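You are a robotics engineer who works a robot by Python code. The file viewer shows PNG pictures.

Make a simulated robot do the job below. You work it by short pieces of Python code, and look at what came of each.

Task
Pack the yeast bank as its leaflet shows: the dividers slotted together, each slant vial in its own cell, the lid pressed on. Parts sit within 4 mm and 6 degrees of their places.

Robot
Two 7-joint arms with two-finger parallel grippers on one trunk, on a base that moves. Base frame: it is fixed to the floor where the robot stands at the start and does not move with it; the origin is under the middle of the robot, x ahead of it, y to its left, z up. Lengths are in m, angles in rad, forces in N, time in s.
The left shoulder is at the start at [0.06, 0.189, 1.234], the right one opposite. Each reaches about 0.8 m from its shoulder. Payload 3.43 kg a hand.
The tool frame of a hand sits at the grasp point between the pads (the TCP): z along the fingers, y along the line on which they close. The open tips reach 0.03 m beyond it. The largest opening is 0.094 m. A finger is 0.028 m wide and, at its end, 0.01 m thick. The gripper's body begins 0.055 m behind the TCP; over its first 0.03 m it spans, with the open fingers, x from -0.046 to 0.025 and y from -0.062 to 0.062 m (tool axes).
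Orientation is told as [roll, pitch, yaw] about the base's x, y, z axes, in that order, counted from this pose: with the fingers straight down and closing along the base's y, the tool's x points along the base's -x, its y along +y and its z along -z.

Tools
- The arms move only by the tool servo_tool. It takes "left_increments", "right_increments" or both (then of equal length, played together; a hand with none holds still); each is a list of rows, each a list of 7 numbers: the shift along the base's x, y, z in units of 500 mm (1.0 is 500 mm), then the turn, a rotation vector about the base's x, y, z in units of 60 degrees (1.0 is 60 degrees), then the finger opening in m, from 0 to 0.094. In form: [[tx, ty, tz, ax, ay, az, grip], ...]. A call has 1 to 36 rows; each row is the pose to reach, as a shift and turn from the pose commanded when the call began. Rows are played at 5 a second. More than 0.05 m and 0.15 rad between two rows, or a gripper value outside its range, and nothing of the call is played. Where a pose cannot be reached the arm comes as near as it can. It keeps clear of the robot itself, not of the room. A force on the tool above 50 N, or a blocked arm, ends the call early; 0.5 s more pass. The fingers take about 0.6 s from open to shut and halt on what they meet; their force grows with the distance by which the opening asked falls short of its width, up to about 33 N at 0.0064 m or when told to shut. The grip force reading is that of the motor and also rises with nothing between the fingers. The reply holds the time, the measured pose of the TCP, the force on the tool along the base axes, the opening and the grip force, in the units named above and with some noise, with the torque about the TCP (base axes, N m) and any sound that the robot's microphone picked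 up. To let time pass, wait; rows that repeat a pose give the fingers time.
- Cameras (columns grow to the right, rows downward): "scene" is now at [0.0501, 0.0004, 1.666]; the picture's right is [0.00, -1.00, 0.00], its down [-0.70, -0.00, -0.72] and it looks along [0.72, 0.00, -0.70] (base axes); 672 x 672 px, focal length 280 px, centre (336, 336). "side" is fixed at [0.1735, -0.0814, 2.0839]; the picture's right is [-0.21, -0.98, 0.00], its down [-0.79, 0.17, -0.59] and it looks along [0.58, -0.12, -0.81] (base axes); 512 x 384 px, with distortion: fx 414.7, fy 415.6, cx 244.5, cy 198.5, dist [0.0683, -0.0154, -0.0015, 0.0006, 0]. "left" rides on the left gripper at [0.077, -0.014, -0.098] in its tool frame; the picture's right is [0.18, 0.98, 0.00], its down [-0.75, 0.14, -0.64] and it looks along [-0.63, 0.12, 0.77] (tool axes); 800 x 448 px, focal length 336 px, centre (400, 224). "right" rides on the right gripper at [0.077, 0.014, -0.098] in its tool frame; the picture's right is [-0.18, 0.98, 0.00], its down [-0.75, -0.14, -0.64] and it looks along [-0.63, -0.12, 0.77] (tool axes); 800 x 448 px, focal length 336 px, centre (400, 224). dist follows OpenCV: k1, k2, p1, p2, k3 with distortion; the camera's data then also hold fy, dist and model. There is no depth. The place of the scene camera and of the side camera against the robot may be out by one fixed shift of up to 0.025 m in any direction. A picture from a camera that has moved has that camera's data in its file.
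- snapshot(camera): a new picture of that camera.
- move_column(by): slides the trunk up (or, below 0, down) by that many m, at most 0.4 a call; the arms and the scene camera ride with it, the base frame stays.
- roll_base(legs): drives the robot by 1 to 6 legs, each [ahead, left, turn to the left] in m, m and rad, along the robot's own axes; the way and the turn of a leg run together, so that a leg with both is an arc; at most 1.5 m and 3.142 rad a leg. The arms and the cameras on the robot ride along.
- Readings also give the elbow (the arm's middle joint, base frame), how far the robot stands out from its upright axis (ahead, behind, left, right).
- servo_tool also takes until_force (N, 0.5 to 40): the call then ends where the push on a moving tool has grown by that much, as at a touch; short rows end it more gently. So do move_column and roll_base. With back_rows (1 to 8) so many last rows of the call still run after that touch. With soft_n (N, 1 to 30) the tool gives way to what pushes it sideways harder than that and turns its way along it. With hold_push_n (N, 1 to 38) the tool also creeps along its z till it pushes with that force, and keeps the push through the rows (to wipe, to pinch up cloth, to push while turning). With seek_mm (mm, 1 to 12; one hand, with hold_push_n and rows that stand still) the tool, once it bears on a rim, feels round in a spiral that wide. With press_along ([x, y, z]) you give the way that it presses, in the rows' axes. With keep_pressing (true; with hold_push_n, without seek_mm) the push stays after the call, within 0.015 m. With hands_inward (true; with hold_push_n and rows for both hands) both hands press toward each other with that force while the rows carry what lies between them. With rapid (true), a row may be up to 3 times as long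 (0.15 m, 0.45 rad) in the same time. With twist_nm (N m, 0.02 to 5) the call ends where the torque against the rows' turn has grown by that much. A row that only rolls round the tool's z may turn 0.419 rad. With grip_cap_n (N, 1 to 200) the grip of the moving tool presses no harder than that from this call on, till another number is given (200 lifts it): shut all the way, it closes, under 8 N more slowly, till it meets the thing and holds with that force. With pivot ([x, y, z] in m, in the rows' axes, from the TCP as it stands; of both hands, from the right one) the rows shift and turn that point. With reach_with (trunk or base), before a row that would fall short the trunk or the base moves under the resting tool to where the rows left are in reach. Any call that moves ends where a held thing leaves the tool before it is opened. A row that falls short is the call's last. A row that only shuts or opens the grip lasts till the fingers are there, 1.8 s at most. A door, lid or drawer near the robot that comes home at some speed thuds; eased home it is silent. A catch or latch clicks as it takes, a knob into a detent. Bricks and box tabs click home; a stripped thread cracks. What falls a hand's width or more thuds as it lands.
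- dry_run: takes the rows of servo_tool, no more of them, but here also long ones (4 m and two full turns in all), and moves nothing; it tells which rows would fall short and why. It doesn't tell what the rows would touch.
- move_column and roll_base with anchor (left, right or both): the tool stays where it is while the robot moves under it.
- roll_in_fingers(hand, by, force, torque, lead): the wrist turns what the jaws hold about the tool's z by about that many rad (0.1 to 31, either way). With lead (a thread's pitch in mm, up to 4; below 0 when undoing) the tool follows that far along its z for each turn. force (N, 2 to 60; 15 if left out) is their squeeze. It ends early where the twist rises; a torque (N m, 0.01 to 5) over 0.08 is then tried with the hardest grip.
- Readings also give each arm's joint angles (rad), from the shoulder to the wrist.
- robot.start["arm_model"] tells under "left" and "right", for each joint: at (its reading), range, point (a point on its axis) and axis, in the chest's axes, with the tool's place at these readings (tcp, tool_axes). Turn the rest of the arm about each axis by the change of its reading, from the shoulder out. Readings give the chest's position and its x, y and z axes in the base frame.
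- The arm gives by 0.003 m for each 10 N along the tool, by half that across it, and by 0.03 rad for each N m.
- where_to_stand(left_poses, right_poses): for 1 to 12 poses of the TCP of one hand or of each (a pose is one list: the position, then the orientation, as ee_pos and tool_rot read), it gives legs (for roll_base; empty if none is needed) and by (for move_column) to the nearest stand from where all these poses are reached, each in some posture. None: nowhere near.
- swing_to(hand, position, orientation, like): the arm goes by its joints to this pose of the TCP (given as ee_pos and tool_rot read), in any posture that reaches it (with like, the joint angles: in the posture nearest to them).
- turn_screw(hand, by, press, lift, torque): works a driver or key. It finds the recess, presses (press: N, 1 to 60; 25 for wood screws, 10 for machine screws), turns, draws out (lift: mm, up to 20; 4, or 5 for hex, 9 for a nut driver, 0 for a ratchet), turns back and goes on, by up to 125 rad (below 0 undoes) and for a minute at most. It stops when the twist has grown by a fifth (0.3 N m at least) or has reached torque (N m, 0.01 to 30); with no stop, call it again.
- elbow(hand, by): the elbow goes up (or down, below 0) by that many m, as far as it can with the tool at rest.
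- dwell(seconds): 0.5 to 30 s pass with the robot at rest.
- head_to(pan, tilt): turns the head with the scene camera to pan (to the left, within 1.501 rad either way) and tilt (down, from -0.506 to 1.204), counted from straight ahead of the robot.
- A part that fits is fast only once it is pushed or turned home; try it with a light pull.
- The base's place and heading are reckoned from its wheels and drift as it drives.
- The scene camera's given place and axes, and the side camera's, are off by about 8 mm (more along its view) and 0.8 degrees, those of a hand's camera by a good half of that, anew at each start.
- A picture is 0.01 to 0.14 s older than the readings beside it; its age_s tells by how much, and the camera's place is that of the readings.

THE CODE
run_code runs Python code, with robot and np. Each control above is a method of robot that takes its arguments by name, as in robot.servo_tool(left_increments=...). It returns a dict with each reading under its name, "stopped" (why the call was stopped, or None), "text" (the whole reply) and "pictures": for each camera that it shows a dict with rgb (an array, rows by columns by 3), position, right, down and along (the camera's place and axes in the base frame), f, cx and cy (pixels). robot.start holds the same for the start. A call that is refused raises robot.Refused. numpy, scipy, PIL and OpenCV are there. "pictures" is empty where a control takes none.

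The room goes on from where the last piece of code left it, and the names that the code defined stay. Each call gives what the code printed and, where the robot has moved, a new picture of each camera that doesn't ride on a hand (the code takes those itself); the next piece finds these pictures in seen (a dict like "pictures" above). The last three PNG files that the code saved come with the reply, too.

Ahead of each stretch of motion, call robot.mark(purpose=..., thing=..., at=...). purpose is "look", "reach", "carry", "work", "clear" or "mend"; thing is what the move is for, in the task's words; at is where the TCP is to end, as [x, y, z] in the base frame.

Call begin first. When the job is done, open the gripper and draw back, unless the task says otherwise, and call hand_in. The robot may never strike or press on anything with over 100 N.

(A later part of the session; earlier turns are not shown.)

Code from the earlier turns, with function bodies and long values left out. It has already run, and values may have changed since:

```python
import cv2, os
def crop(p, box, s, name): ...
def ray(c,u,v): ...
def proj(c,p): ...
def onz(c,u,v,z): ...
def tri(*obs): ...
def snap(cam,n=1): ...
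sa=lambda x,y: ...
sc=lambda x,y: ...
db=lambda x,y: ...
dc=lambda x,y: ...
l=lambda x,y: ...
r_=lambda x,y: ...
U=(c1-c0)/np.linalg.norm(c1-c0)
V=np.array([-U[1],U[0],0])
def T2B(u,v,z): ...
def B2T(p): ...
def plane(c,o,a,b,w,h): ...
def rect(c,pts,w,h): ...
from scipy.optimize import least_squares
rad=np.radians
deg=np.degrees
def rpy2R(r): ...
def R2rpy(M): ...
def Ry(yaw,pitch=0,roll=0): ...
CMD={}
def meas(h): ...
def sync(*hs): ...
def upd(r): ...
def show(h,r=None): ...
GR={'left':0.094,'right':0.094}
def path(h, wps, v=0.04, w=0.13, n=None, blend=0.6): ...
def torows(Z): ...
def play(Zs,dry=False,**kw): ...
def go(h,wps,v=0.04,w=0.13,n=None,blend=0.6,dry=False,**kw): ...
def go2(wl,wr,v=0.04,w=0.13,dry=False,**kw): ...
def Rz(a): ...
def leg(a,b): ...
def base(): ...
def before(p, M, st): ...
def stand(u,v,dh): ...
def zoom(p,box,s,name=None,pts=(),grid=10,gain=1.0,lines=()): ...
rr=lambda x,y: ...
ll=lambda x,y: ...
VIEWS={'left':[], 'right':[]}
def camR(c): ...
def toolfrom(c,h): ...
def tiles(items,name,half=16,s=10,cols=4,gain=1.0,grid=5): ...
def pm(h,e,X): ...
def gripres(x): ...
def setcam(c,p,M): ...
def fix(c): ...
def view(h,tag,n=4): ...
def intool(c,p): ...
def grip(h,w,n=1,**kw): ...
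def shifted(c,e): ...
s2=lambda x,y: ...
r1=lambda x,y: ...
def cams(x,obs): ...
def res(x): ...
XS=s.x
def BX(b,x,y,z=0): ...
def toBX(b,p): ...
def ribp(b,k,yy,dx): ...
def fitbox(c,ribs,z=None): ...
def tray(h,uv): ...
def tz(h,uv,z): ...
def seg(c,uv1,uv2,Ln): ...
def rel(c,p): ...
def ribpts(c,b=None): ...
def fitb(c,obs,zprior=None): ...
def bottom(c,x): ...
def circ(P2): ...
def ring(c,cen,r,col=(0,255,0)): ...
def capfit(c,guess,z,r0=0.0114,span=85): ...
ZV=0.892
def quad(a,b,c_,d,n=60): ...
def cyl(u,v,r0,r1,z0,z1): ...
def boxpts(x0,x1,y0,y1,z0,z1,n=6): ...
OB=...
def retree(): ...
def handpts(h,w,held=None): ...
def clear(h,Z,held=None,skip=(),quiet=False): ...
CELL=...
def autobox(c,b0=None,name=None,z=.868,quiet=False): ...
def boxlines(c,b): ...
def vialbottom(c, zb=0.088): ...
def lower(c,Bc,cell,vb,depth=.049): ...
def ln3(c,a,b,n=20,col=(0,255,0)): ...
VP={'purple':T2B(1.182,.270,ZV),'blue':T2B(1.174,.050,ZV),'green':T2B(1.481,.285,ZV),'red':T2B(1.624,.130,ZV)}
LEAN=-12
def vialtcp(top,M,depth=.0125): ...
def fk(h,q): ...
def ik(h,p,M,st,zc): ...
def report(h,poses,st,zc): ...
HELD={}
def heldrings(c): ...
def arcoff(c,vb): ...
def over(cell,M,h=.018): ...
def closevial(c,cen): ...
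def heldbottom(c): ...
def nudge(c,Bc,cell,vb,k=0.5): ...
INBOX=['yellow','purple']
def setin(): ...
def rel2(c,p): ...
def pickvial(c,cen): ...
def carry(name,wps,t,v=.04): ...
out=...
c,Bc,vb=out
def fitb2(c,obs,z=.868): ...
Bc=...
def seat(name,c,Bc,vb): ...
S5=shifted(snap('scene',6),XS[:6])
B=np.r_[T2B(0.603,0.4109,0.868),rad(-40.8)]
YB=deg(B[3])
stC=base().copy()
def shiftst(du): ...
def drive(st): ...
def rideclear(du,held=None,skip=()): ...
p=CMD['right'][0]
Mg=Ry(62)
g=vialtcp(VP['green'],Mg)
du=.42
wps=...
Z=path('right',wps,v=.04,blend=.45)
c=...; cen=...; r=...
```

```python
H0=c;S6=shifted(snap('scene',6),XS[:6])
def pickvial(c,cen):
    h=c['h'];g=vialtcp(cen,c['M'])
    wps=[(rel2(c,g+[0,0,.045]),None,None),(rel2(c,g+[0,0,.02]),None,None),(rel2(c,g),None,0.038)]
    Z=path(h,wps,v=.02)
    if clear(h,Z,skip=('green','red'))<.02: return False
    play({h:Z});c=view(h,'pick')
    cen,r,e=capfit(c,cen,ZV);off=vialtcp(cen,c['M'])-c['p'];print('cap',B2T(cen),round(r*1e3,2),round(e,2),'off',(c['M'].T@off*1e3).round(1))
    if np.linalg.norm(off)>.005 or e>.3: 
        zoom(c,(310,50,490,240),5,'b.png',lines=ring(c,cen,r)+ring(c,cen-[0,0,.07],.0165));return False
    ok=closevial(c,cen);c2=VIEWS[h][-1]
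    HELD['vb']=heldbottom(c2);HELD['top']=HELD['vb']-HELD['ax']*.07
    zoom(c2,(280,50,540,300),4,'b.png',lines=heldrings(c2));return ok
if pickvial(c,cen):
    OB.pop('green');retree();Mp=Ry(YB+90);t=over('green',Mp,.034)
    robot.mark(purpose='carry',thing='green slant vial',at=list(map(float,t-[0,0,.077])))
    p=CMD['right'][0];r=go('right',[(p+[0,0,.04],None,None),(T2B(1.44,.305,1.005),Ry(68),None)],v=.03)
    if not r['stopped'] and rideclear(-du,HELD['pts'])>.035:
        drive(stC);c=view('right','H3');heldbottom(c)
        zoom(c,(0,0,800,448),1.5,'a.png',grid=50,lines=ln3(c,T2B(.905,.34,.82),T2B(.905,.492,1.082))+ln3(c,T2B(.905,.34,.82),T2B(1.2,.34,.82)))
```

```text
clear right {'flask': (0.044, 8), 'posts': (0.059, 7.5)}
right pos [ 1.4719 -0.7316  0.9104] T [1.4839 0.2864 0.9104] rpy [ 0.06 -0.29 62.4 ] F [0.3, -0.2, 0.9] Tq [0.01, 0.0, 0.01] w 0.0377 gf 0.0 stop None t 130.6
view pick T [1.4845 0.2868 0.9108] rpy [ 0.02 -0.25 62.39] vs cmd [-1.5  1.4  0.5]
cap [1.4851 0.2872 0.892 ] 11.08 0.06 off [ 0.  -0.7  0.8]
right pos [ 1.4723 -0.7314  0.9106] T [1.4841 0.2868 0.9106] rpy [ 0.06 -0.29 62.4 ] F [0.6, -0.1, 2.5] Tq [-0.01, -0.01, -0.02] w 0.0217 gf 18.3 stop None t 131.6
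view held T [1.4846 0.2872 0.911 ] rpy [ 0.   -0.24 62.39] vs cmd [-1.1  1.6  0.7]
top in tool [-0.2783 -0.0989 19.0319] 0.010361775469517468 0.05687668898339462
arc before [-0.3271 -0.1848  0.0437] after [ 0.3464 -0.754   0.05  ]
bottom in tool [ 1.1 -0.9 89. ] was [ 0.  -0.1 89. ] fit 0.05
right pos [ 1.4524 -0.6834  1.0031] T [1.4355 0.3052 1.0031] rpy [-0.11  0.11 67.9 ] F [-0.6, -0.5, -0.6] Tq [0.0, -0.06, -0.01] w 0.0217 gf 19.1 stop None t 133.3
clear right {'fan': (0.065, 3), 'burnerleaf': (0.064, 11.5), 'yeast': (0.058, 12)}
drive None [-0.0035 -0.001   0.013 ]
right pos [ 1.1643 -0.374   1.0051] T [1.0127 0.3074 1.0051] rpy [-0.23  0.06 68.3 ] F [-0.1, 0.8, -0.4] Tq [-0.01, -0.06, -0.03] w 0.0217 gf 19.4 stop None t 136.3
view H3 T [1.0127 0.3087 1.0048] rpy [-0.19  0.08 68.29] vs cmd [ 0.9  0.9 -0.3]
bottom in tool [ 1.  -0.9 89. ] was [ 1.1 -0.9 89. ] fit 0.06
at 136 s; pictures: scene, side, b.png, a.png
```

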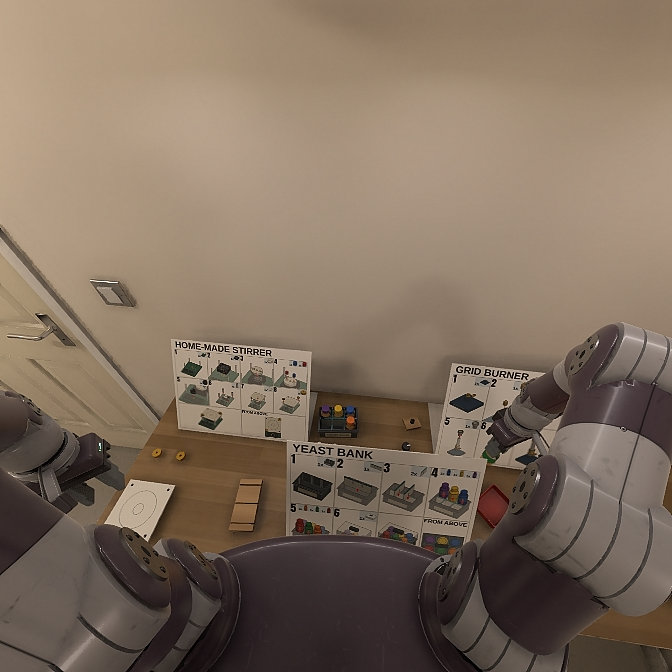

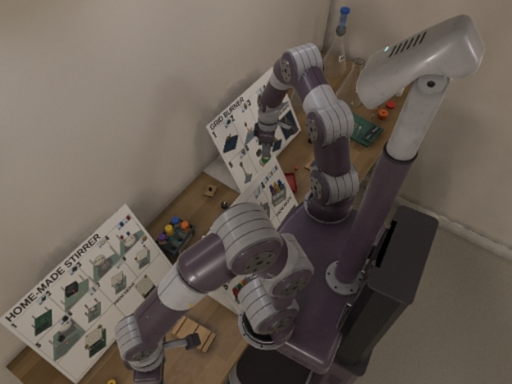

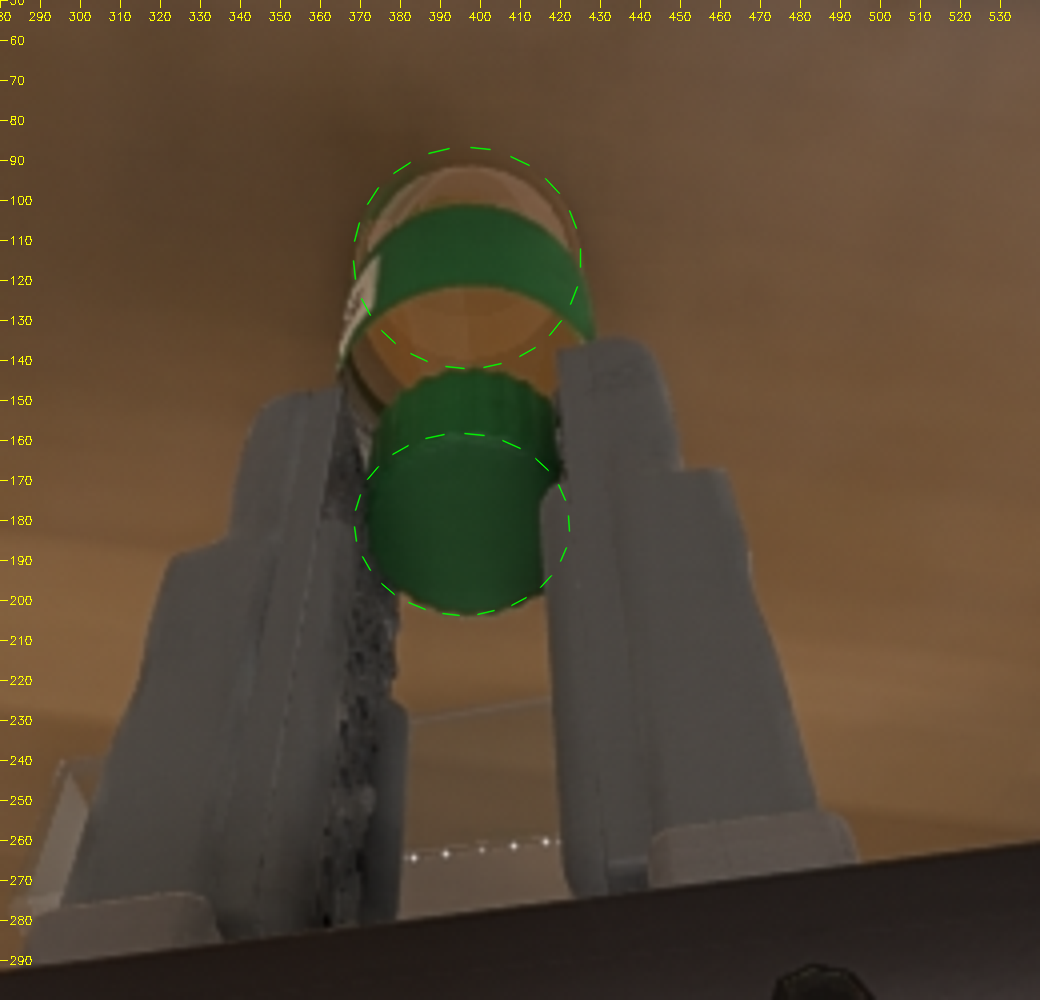

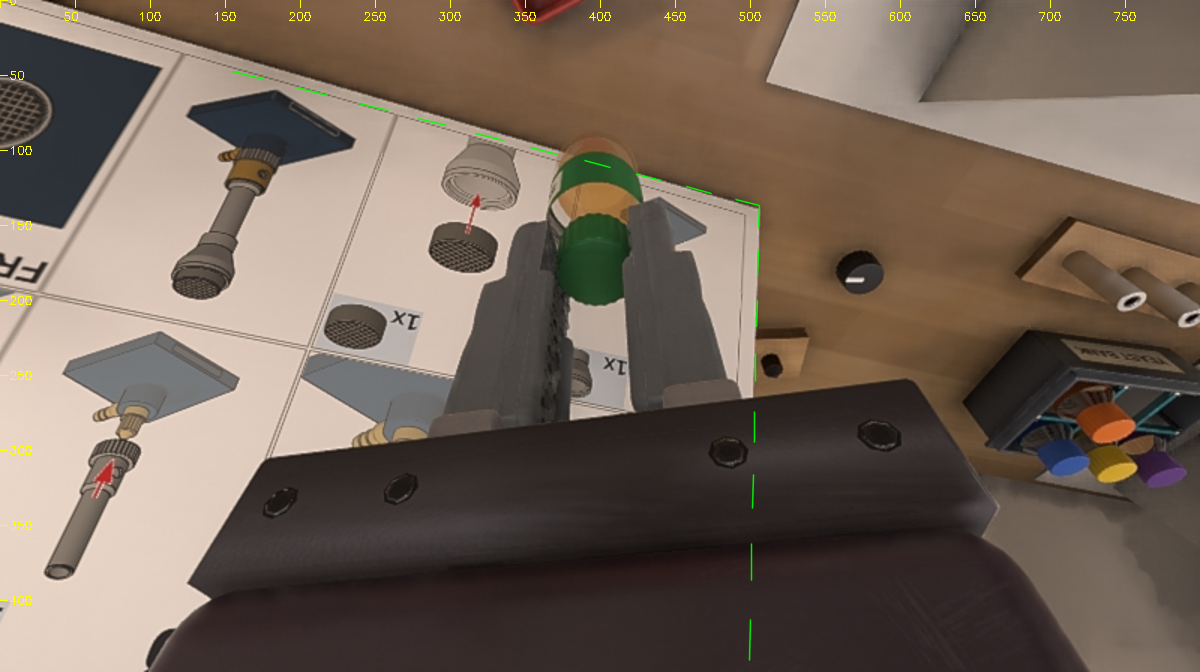

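```python
def drift(Sref,Snew,cen=None,z=.896):
    cen=BX(B,0,.0194) if cen is None else cen
    o=np.array([*cen[:2],z])-.09*U+.05*V
    a=plane(Sref,o,U/2000,-V/2000,360,200).astype(np.float32);b=plane(Snew,o,U/2000,-V/2000,360,200).astype(np.float32)
    m=cv2.matchTemplate(b,a[55:130,60:300],cv2.TM_CCOEFF_NORMED);_,s,_,(x,y)=cv2.minMaxLoc(m);d=(x-60)/2000*U-(y-55)/2000*V;print('drift',(x-60)/2,-(y-55)/2,round(s,2));return d
Sref=S5;Bref=B.copy();Sn=shifted(snap('scene',4),XS[:6])
for k in ('blue','orange','yellow'): print(k,(toBX(B,capfit(c,BX(B,*CELL[k]),.8955)[0])[:2]-CELL[k])*1e3)
Mp=Ry(YB+90);t=over('green',Mp,.016)
wps=[(T2B(.92,.35,1.035),Ry(72),None),(T2B(.72,.385,1.02),Ry(56),None),(t+[0,0,.038]+.01*U,Mp,None),(t+[0,0,.018],None,None),(t,None,None)]
out=carry('green',wps,t,v=.035)
```

```text
blue [5.7982 0.3067]
orange [5.2687 1.7287]
yellow [6.4341 2.2008]
dry {'right': 15} every row is in reach
clear right {'yeast': (0.037, 3.5), 'burnerleaf': (0.036, 5), 'inbox': (0.01, 15.5), 'spacers': (0.054, 16), 'stirrer': (0.045, 16)}
right pos [ 0.9475 -0.0194  0.9704] T [0.6059 0.3925 0.9704] rpy [ 0.11 -0.11 49.39] F [-0.3, 0.0, -0.2] Tq [-0.02, -0.04, -0.02] w 0.0217 gf 18.9 stop None t 140.5
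view over T [0.6054 0.3933 0.9707] rpy [ 0.13 -0.1  49.46] vs cmd [ 1.5 -0.5 -2.3]
autobox [0.6087 0.4134 0.868 ] -41.11 [(3, -0.07), (9, -0.01), (4, 0.06)] rms 0.1
bottom in tool [ 1.1 -0.7 89. ] was [ 1.1 -0.9 89. ] fit 0.04
offset [-4.7534 -1.2495 13.6603]
at 141 s; pictures: scene, side, a.png
```

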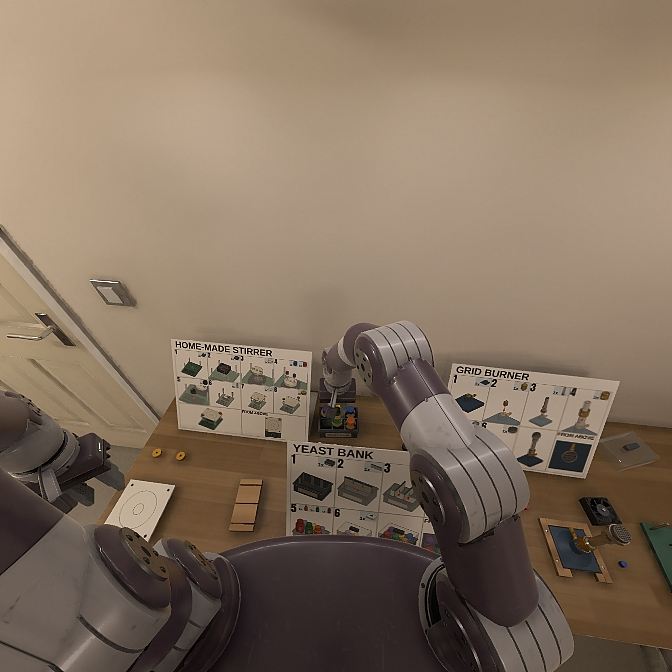

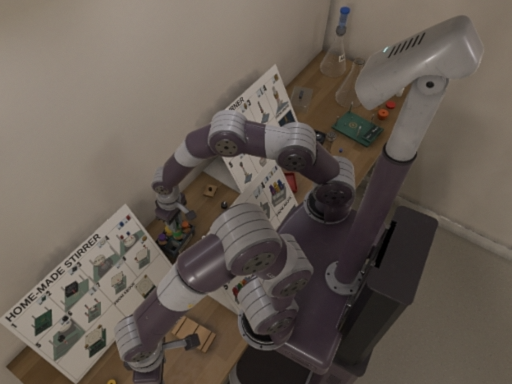

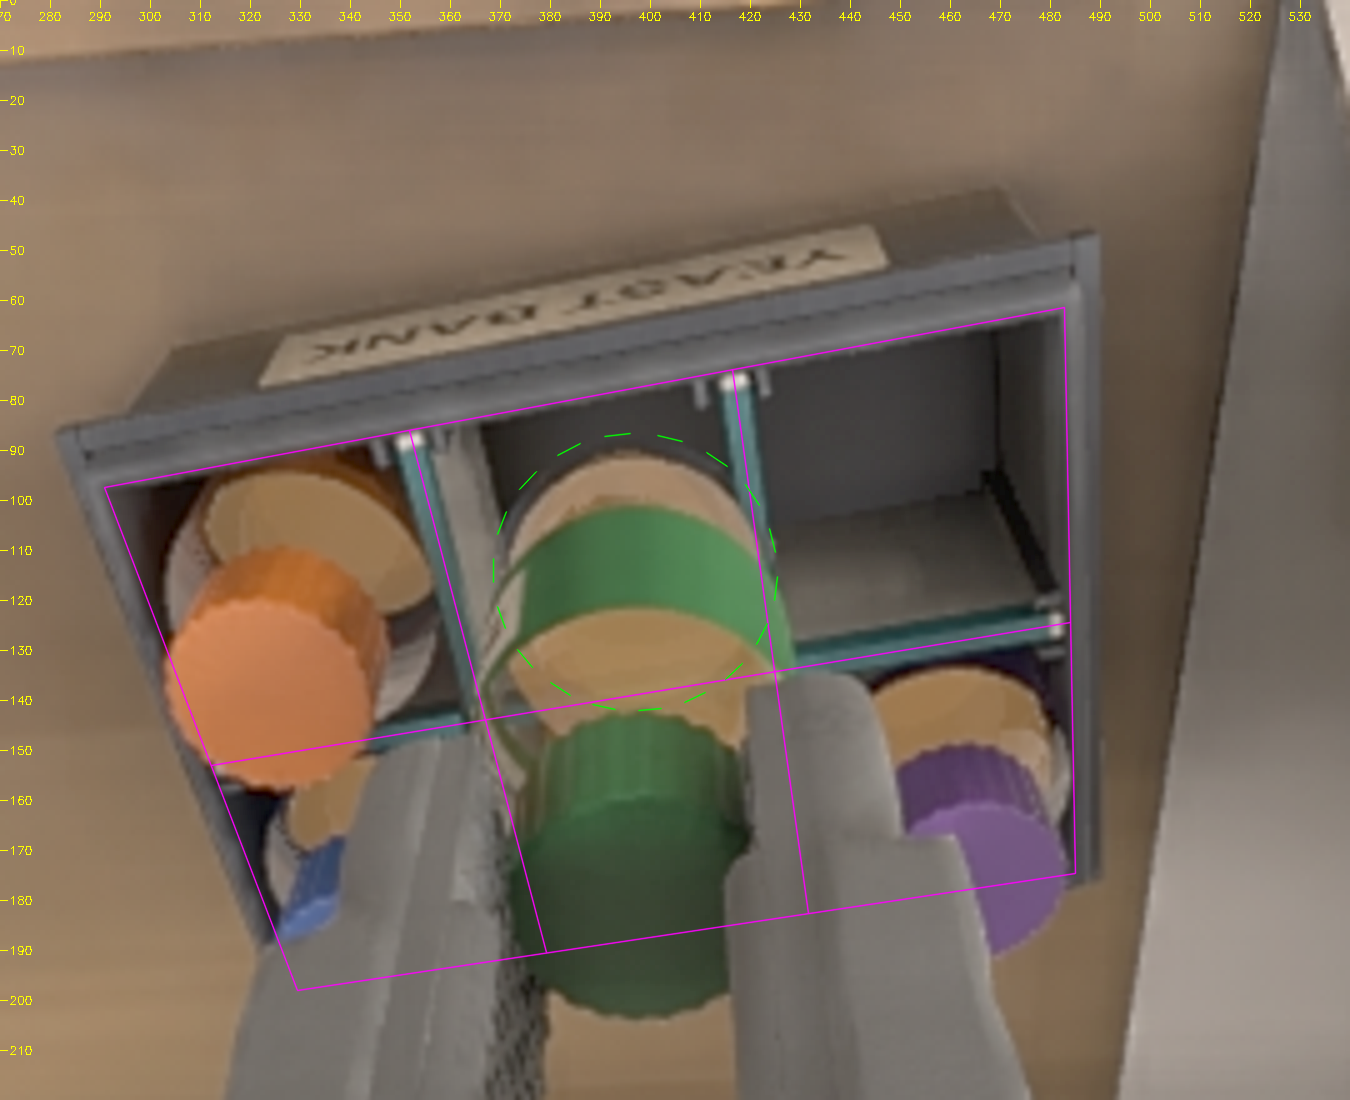

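```python
c,Bc,vb=out
c,Bc,vb=nudge(c,Bc,'green',vb,k=.3)
zoom(c,(270,0,540,220),4,'b.png',gain=1.5,lines=boxlines(c,Bc)+ring(c,c['p']+c['M']@vb,.0165))
d=BX(Bc,*CELL['green'])-(c['p']+c['M']@vb);print(d)
if np.linalg.norm(d[:2])<.003: print(seat('green',c,Bc,vb))
```

```text
shift [ 4.8  1.2 -7.7]
right pos [ 0.9533 -0.0202  0.9641] T [0.6104 0.3961 0.9641] rpy [ 0.11 -0.11 49.5 ] F [-0.2, -0.7, -0.8] Tq [0.01, -0.01, 0.03] w 0.0217 gf 19.4 stop None t 141.4
view near T [0.6099 0.3969 0.9639] rpy [ 0.14 -0.12 49.48] vs cmd [ 2.3  1.  -1.5]
autobox [0.6095 0.4133 0.868 ] -41.35 [(7, 0.03), (7, 0.0), (3, -0.06)] rms 0.04
bottom in tool [ 1.1 -0.7 89. ] was [ 1.1 -0.9 89. ] fit 0.05
[-0.001  -0.002  -0.0068]
shift [ 0.6 -2.1 -1.8]
right pos [ 0.9508 -0.0231  0.9149] T [0.6108 0.3923 0.9149] rpy [ 0.11  0.   49.5 ] F [0.6, -0.1, 0.5] Tq [-0.02, -0.01, 0.01] w 0.0217 gf 18.0 stop stopped in row 13 (right hand): the force on the tool changed by as much as was asked; the commanded pose now lies on the row's line, as far along as the tool got t 144.5
view seated T [0.61   0.3931 0.9151] rpy [ 0.11 -0.01 49.49] vs cmd [-0.   1.1  0.2]
seat offset [ -0.7977  -1.8182 -41.9298]
True
at 145 s; pictures: scene, side, b.png, a.png
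```

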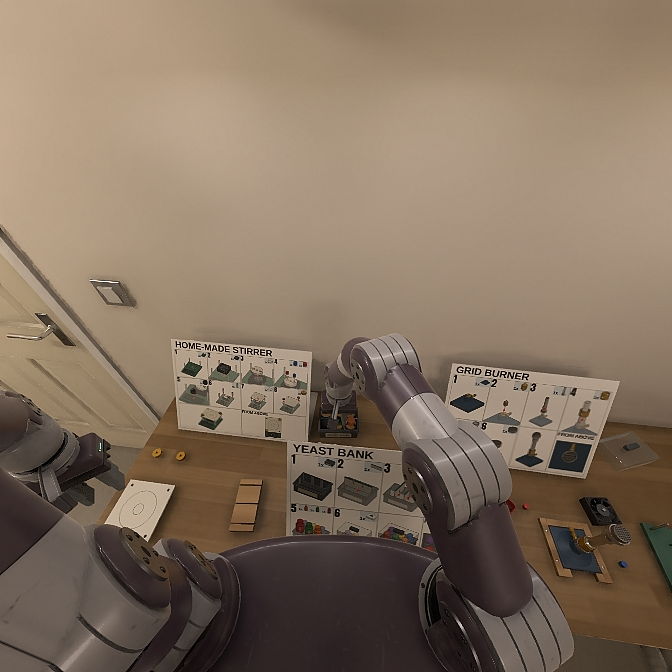

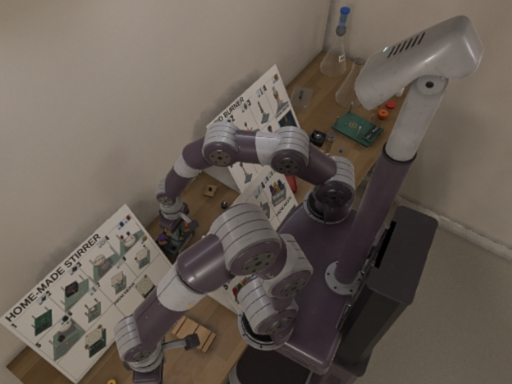

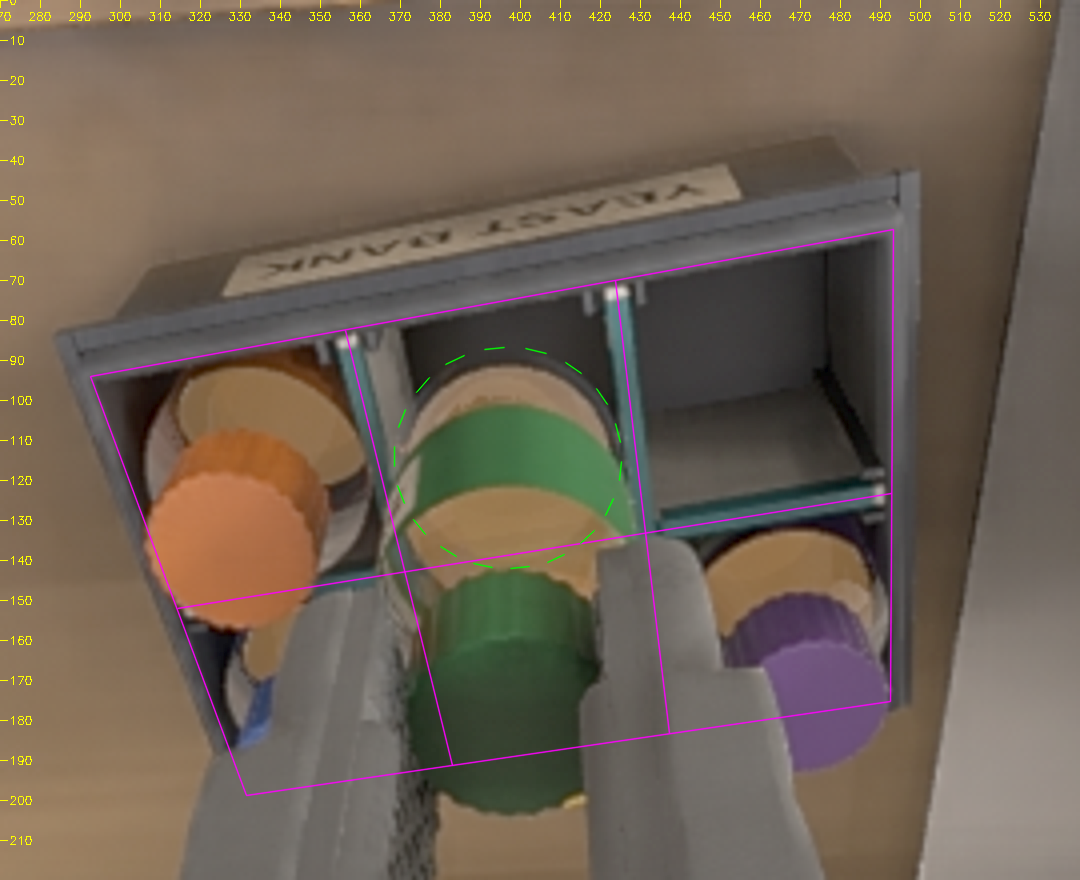

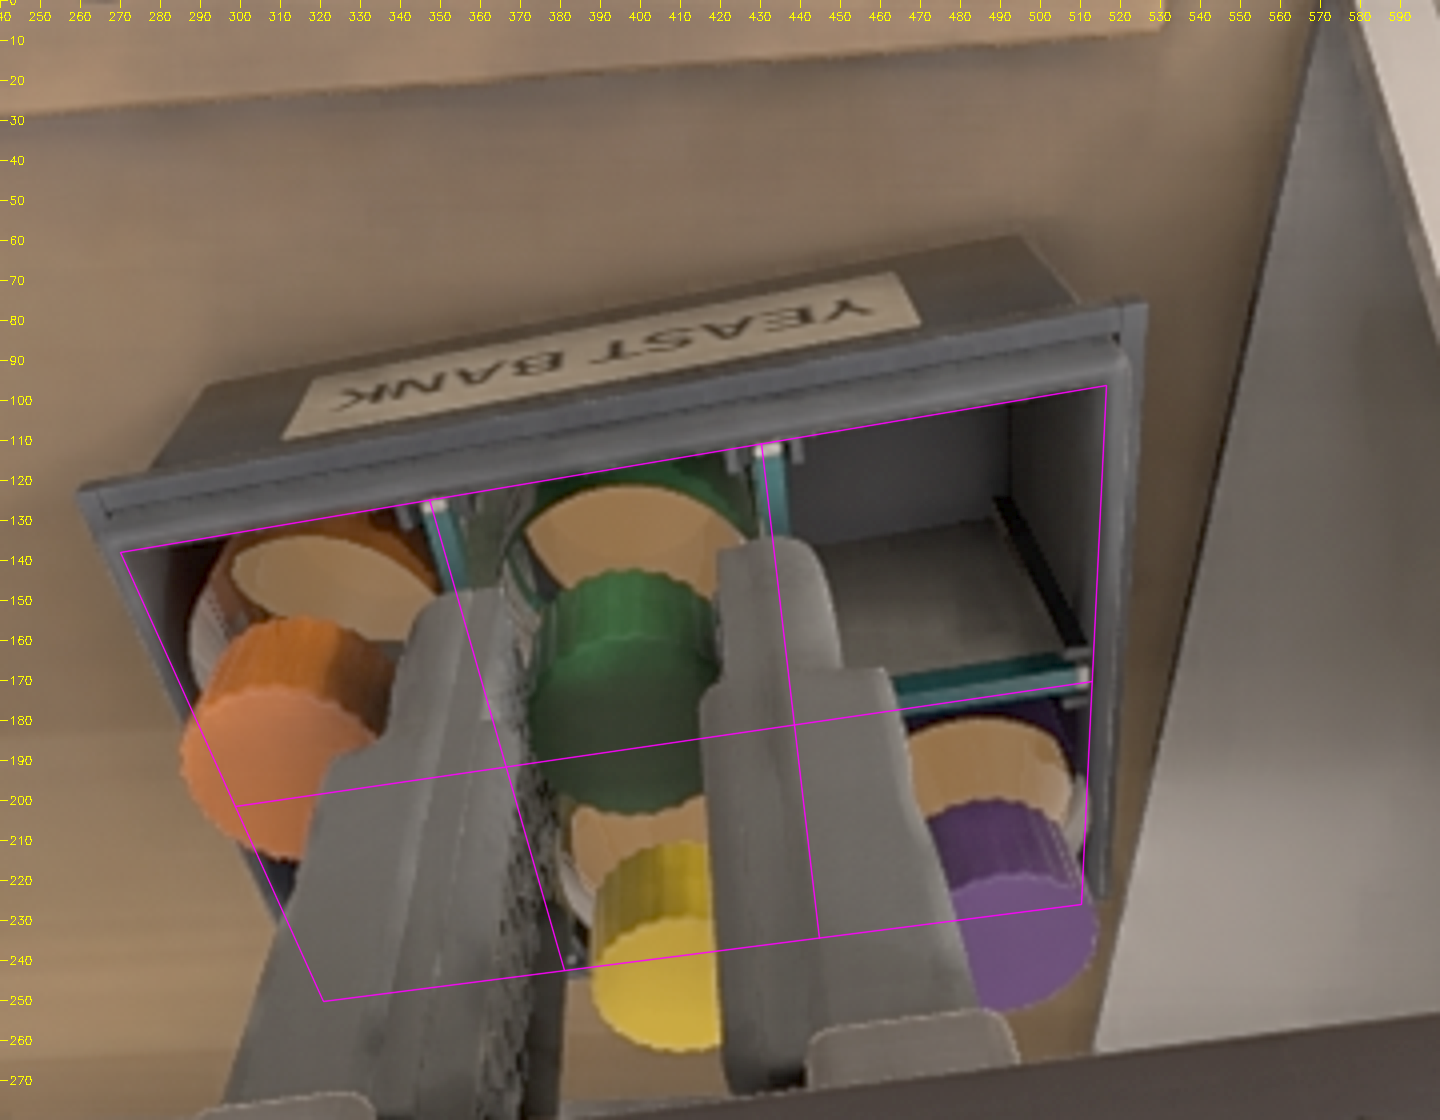

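```python
B=np.r_[T2B(0.609,0.4133,0.868),rad(-41.1)];YB=deg(B[3]);INBOX.append('green')
for k in OB: OB[k]=OB[k]+[.004,.002,0]
setin();Sref=None
p=CMD['right'][0];robot.mark(purpose='clear',thing='green slant vial',at=list(map(float,p+[0,0,.04])))
grip('right',0.028)
VP['red']=T2B(1.632,.133,ZV);Mg=Ry(72,LEAN);g=vialtcp(VP['red'],Mg);du=.45
report('right',{'g':(g,Mg)},shiftst(du),1.232)
wps=[(p+[0,0,.03],None,None),(p+[0,0,.055],None,None),(T2B(.74,.38,1.015),Ry(62,-3),0.05),(T2B(.93,.35,1.045),Ry(78,-6),None),(T2B(1.06,.29,1.06),Ry(76,-9),None),(g-du*U+[0,0,.155]-.01*U-.02*V,Mg,None)]
Z=path('right',wps,v=.04,blend=.45);r=play({'right':Z},dry=True)
if clear('right',Z,skip=('inbox',))>.02 and 'every row' in r['text']:
    robot.mark(purpose='reach',thing='red slant vial',at=list(map(float,g)))
    r=play({'right':Z})
    if not r['stopped'] and rideclear(du)>.035:
        drive(shiftst(du));c=view('right','I0')
        cen,rr_,e=capfit(c,VP['red'],ZV);print(B2T(cen),rr_,e)
        zoom(c,(0,0,800,448),2,'a.png',grid=50,lines=ring(c,cen,rr_)+ring(c,cen-[0,0,.07],.0165))
```

```text
right pos [ 0.9507 -0.0233  0.915 ] T [0.6109 0.3921 0.915 ] rpy [ 0.11 -0.11 49.5 ] F [-0.6, 0.8, 0.3] Tq [0.0, 0.03, -0.01] w 0.0276 gf 0.2 stop None t 145.1
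  g            [ 1.4   0.98  0.11  1.81  0.61  0.36 -2.4 ] err 0.0 margin 0.56 dist 0.407
dry {'right': 21} every row is in reach
clear right {'yeast': (0.041, 10.5), 'stirrer': (0.041, 0), 'spacers': (0.051, 0), 'burnerleaf': (0.052, 9.5), 'burner': (0.042, 19.5)}
right pos [ 1.1292 -0.6286  1.066 ] T [1.1741 0.1074 1.066 ] rpy [ -0.06 -12.03  71.73] F [-0.3, -0.1, -1.0] Tq [-0.04, -0.02, 0.0] w 0.0487 gf 0.0 stop None t 150.3
clear right {'burner': (0.045, 1.5)}
drive None [-0.0094  0.0061 -0.017 ]
right pos [ 1.4245 -0.9668  1.0658] T [1.6228 0.0907 1.0658] rpy [  0.06 -12.2   70.24] F [-0.3, -0.3, 0.4] Tq [0.04, -0.03, -0.02] w 0.0487 gf 0.1 stop None t 153.4
view I0 T [1.6227 0.0914 1.065 ] rpy [  0.03 -12.2   70.21] vs cmd [ 0.4  0.5 -0.8]
[1.6347 0.1252 0.892 ] 0.011373259573767893 0.04163015720237001
at 153 s; pictures: scene, side, a.png
```

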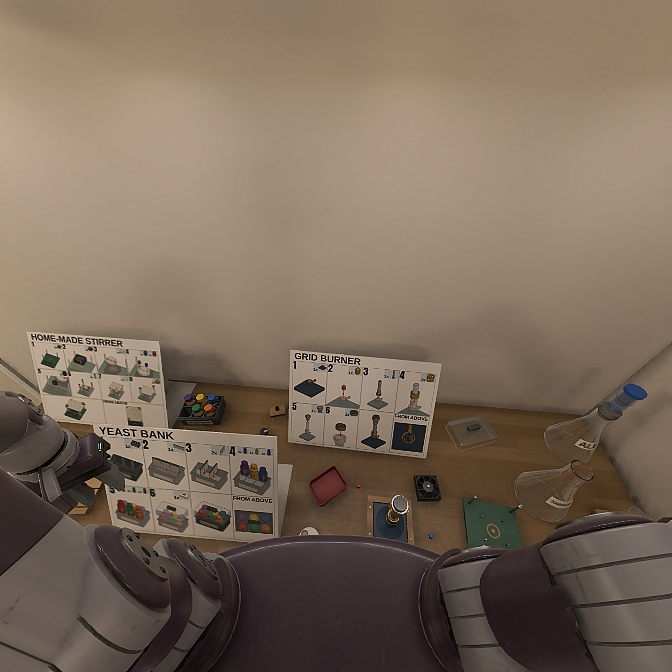

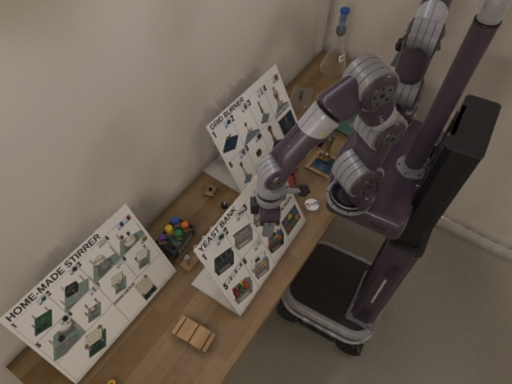

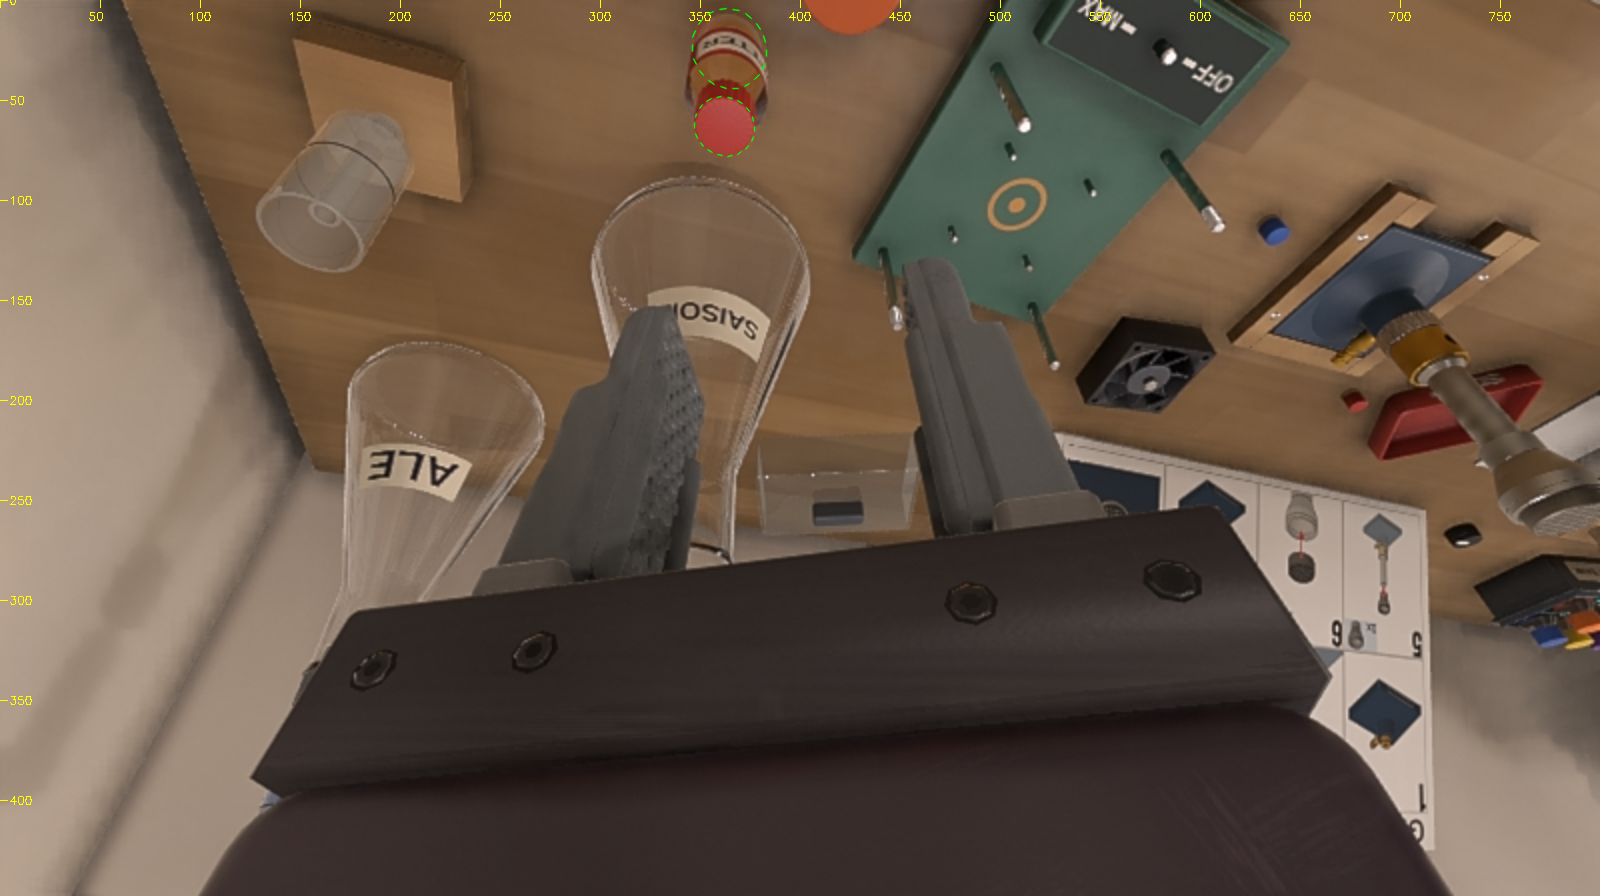

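```python
I0=c;S7=shifted(snap('scene',6),XS[:6])
print('flask',B2T(onz(c,350,135,.826)),'burner',B2T(onz(c,785,252,.98)),'post',B2T(onz(c,512,62,.92)))
if pickvial(c,cen):
    OB.pop('red');retree();Mp=Ry(YB+180,LEAN);t=over('red',Mp,.034)
    robot.mark(purpose='carry',thing='red slant vial',at=list(map(float,t-[0,0,.077])))
    p=CMD['right'][0];wps=[(p+[0,0,.06],None,None),(T2B(1.56,.065,1.065),Ry(88,LEAN),None)]
    Z=path('right',wps,v=.035);r=play({'right':Z},dry=True)
    if clear('right',Z,HELD['pts'])>.025 and 'every row' in r['text']:
        r=play({'right':Z})
        if not r['stopped'] and rideclear(-du,HELD['pts'])>.035:
            drive(stC);c=view('right','I3');heldbottom(c)
            zoom(c,(0,0,800,448),1.5,'a.png',grid=50,lines=ln3(c,T2B(.935,.081,.82),T2B(.935,.232,1.082))+ln3(c,T2B(.905,.34,.82),T2B(1.2,.34,.82)))
```

```text
flask [1.6273 0.2429 0.826 ] burner [1.2043 0.1546 0.98  ] post [1.5379 0.0829 0.92  ]
clear right {'flask': (0.059, 11)}
right pos [ 1.4533 -0.9564  0.9106] T [1.6349 0.1188 0.9106] rpy [ -0.17 -11.86  70.42] F [0.3, 0.3, 0.3] Tq [0.02, 0.0, 0.0] w 0.0378 gf 0.1 stop None t 156.0
view pick T [1.6351 0.1197 0.9102] rpy [ -0.21 -11.91  70.46] vs cmd [-1.3  2.3  0.5]
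cap [1.6342 0.1262 0.892 ] 11.16 0.06 off [ 0.3 -2.   0.9]
right pos [ 1.4571 -0.9567  0.9094] T [1.6378 0.1214 0.9094] rpy [  0.06 -11.92  70.42] F [0.2, -0.4, 0.2] Tq [0.01, -0.04, 0.0] w 0.0217 gf 13.3 stop None t 157.1
view held T [1.6379 0.1217 0.9093] rpy [  0.08 -12.    70.38] vs cmd [0.6 2.3 0.2]
top in tool [-2.3374 -0.0599 18.1773] 0.010806197627225064 0.057039962347899334
arc before [-0.2757 -0.352   0.0871] after [0.0677 0.6504 0.1106]
bottom in tool [13.   0.6 86.5] was [12.2 -0.2 86.6] fit 0.08
dry {'right': 8} every row is in reach
clear right {'flask': (0.047, 0.5), 'posts': (0.069, 6.5)}
right pos [ 1.3642 -0.9382  1.0618] T [1.5606 0.0664 1.0618] rpy [ -0.4  -11.8   87.72] F [0.1, 0.6, -1.3] Tq [-0.01, -0.02, 0.0] w 0.0217 gf 18.8 stop None t 159.2
clear right {'posts': (0.052, 5), 'burner': (0.053, 9)}
drive None [-0.0071  0.0115  0.001 ]
right pos [ 1.0623 -0.5984  1.0615] T [1.1063 0.0793 1.0615] rpy [ -0.06 -11.92  89.27] F [-0.4, 0.3, -0.4] Tq [0.01, 0.01, -0.05] w 0.0217 gf 19.1 stop None t 162.0
view I3 T [1.1059 0.0792 1.0614] rpy [ -0.08 -11.95  89.18] vs cmd [-0.3  0.2 -0.1]
bottom in tool [12.1  0.8 86.7] was [13.   0.6 86.5] fit 0.35
at 162 s; pictures: scene, side, b.png, a.png
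```

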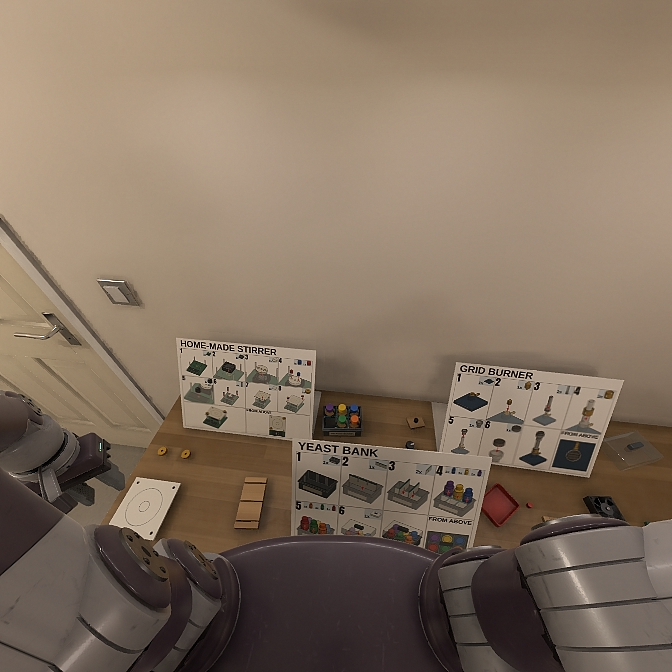

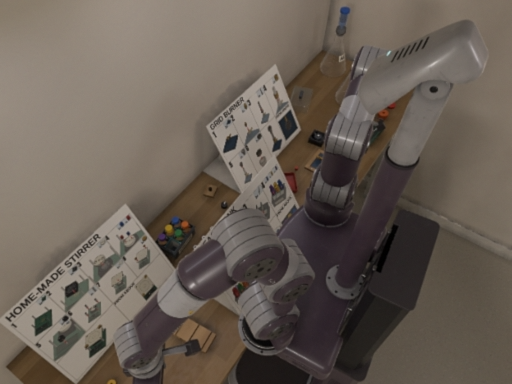

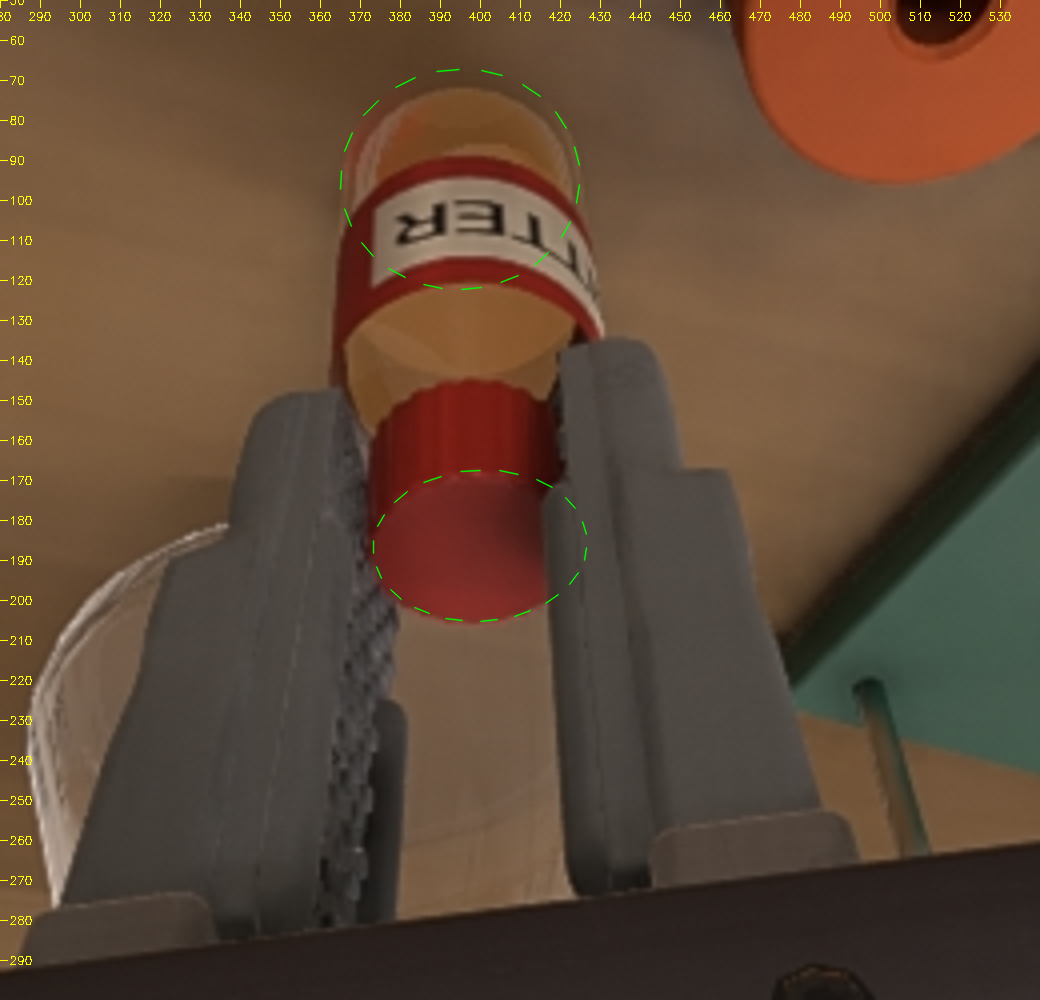

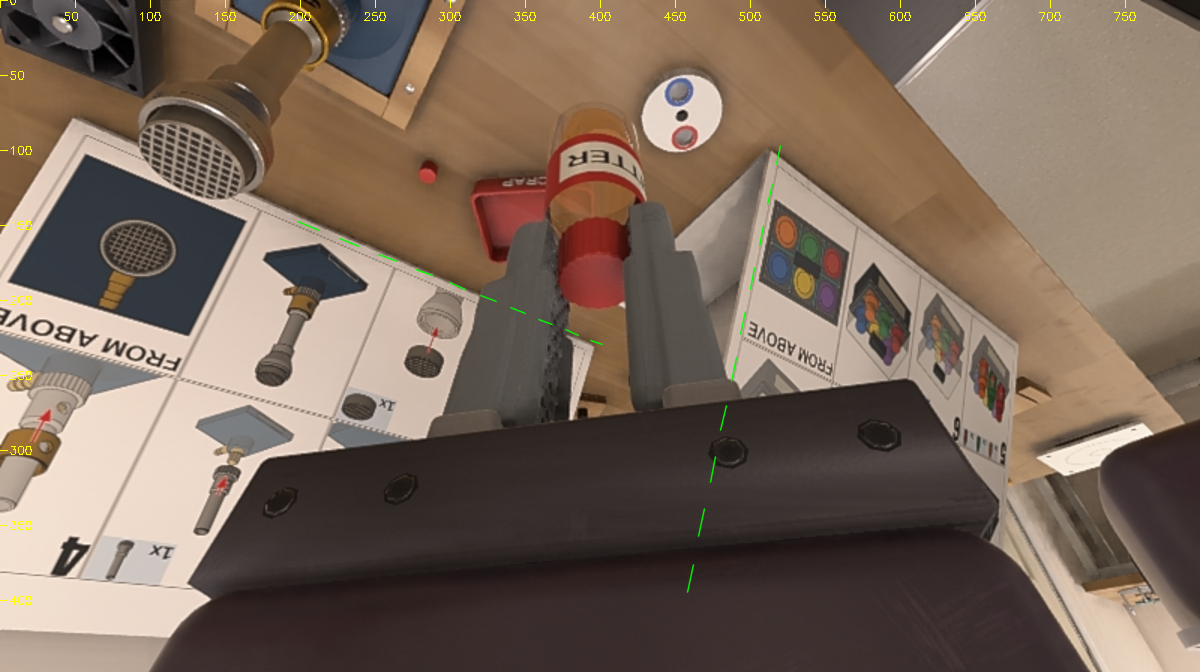

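```python
Sn2=shifted(snap('scene',4),XS[:6]);drift(S5,Sn);d=drift(Sn,Sn2)
if np.linalg.norm(d)<.02:
    B[:3]+=d
    for k in OB: OB[k]=OB[k]+[d@U,d@V,0]
    OB['posts']=np.vstack([cyl(u,v,.008,.008,.82,.925) for u in (1.42,1.53) for v in (.085,.2)]);setin()
    t=over('red',Mp,.018)
    wps=[(T2B(1.06,.30,1.045),Ry(112,LEAN),None),(T2B(.9,.34,1.03),Ry(128,LEAN),None),(T2B(.70,.385,1.02),Mp,None),(t+[0,0,.04]+.008*U,None,None),(t+[0,0,.02],None,None),(t,None,None)]
    out=carry('red',wps,t,v=.038)
```

```text
drift 8.5 18.5 0.25
drift 8.5 7.0 0.97
dry {'right': 23} every row is in reach
clear right {'yeast': (0.036, 10), 'burnerleaf': (0.058, 11.5), 'spacers': (0.052, 22), 'inbox': (0.01, 21), 'stirrer': (0.036, 22)}
right pos [0.9373 0.0012 0.9743] T [0.5839 0.3991 0.9743] rpy [ -0.11 -11.92 138.71] F [-0.5, 0.4, -0.5] Tq [0.03, 0.0, 0.0] w 0.0217 gf 19.9 stop None t 167.5
view over T [0.5842 0.3988 0.9747] rpy [ -0.08 -11.96 138.74] vs cmd [-1.   1.8  1.4]
autobox [0.6156 0.4198 0.868 ] -41.91 [(4, -0.01), (7, 0.0), (0, None)] rms 0.1
bottom in tool [13.2  0.7 86.4] was [13.   0.6 86.5] fit 0.06
offset [ 0.5043  0.4459 19.3585]
at 168 s; pictures: scene, side, a.png
```

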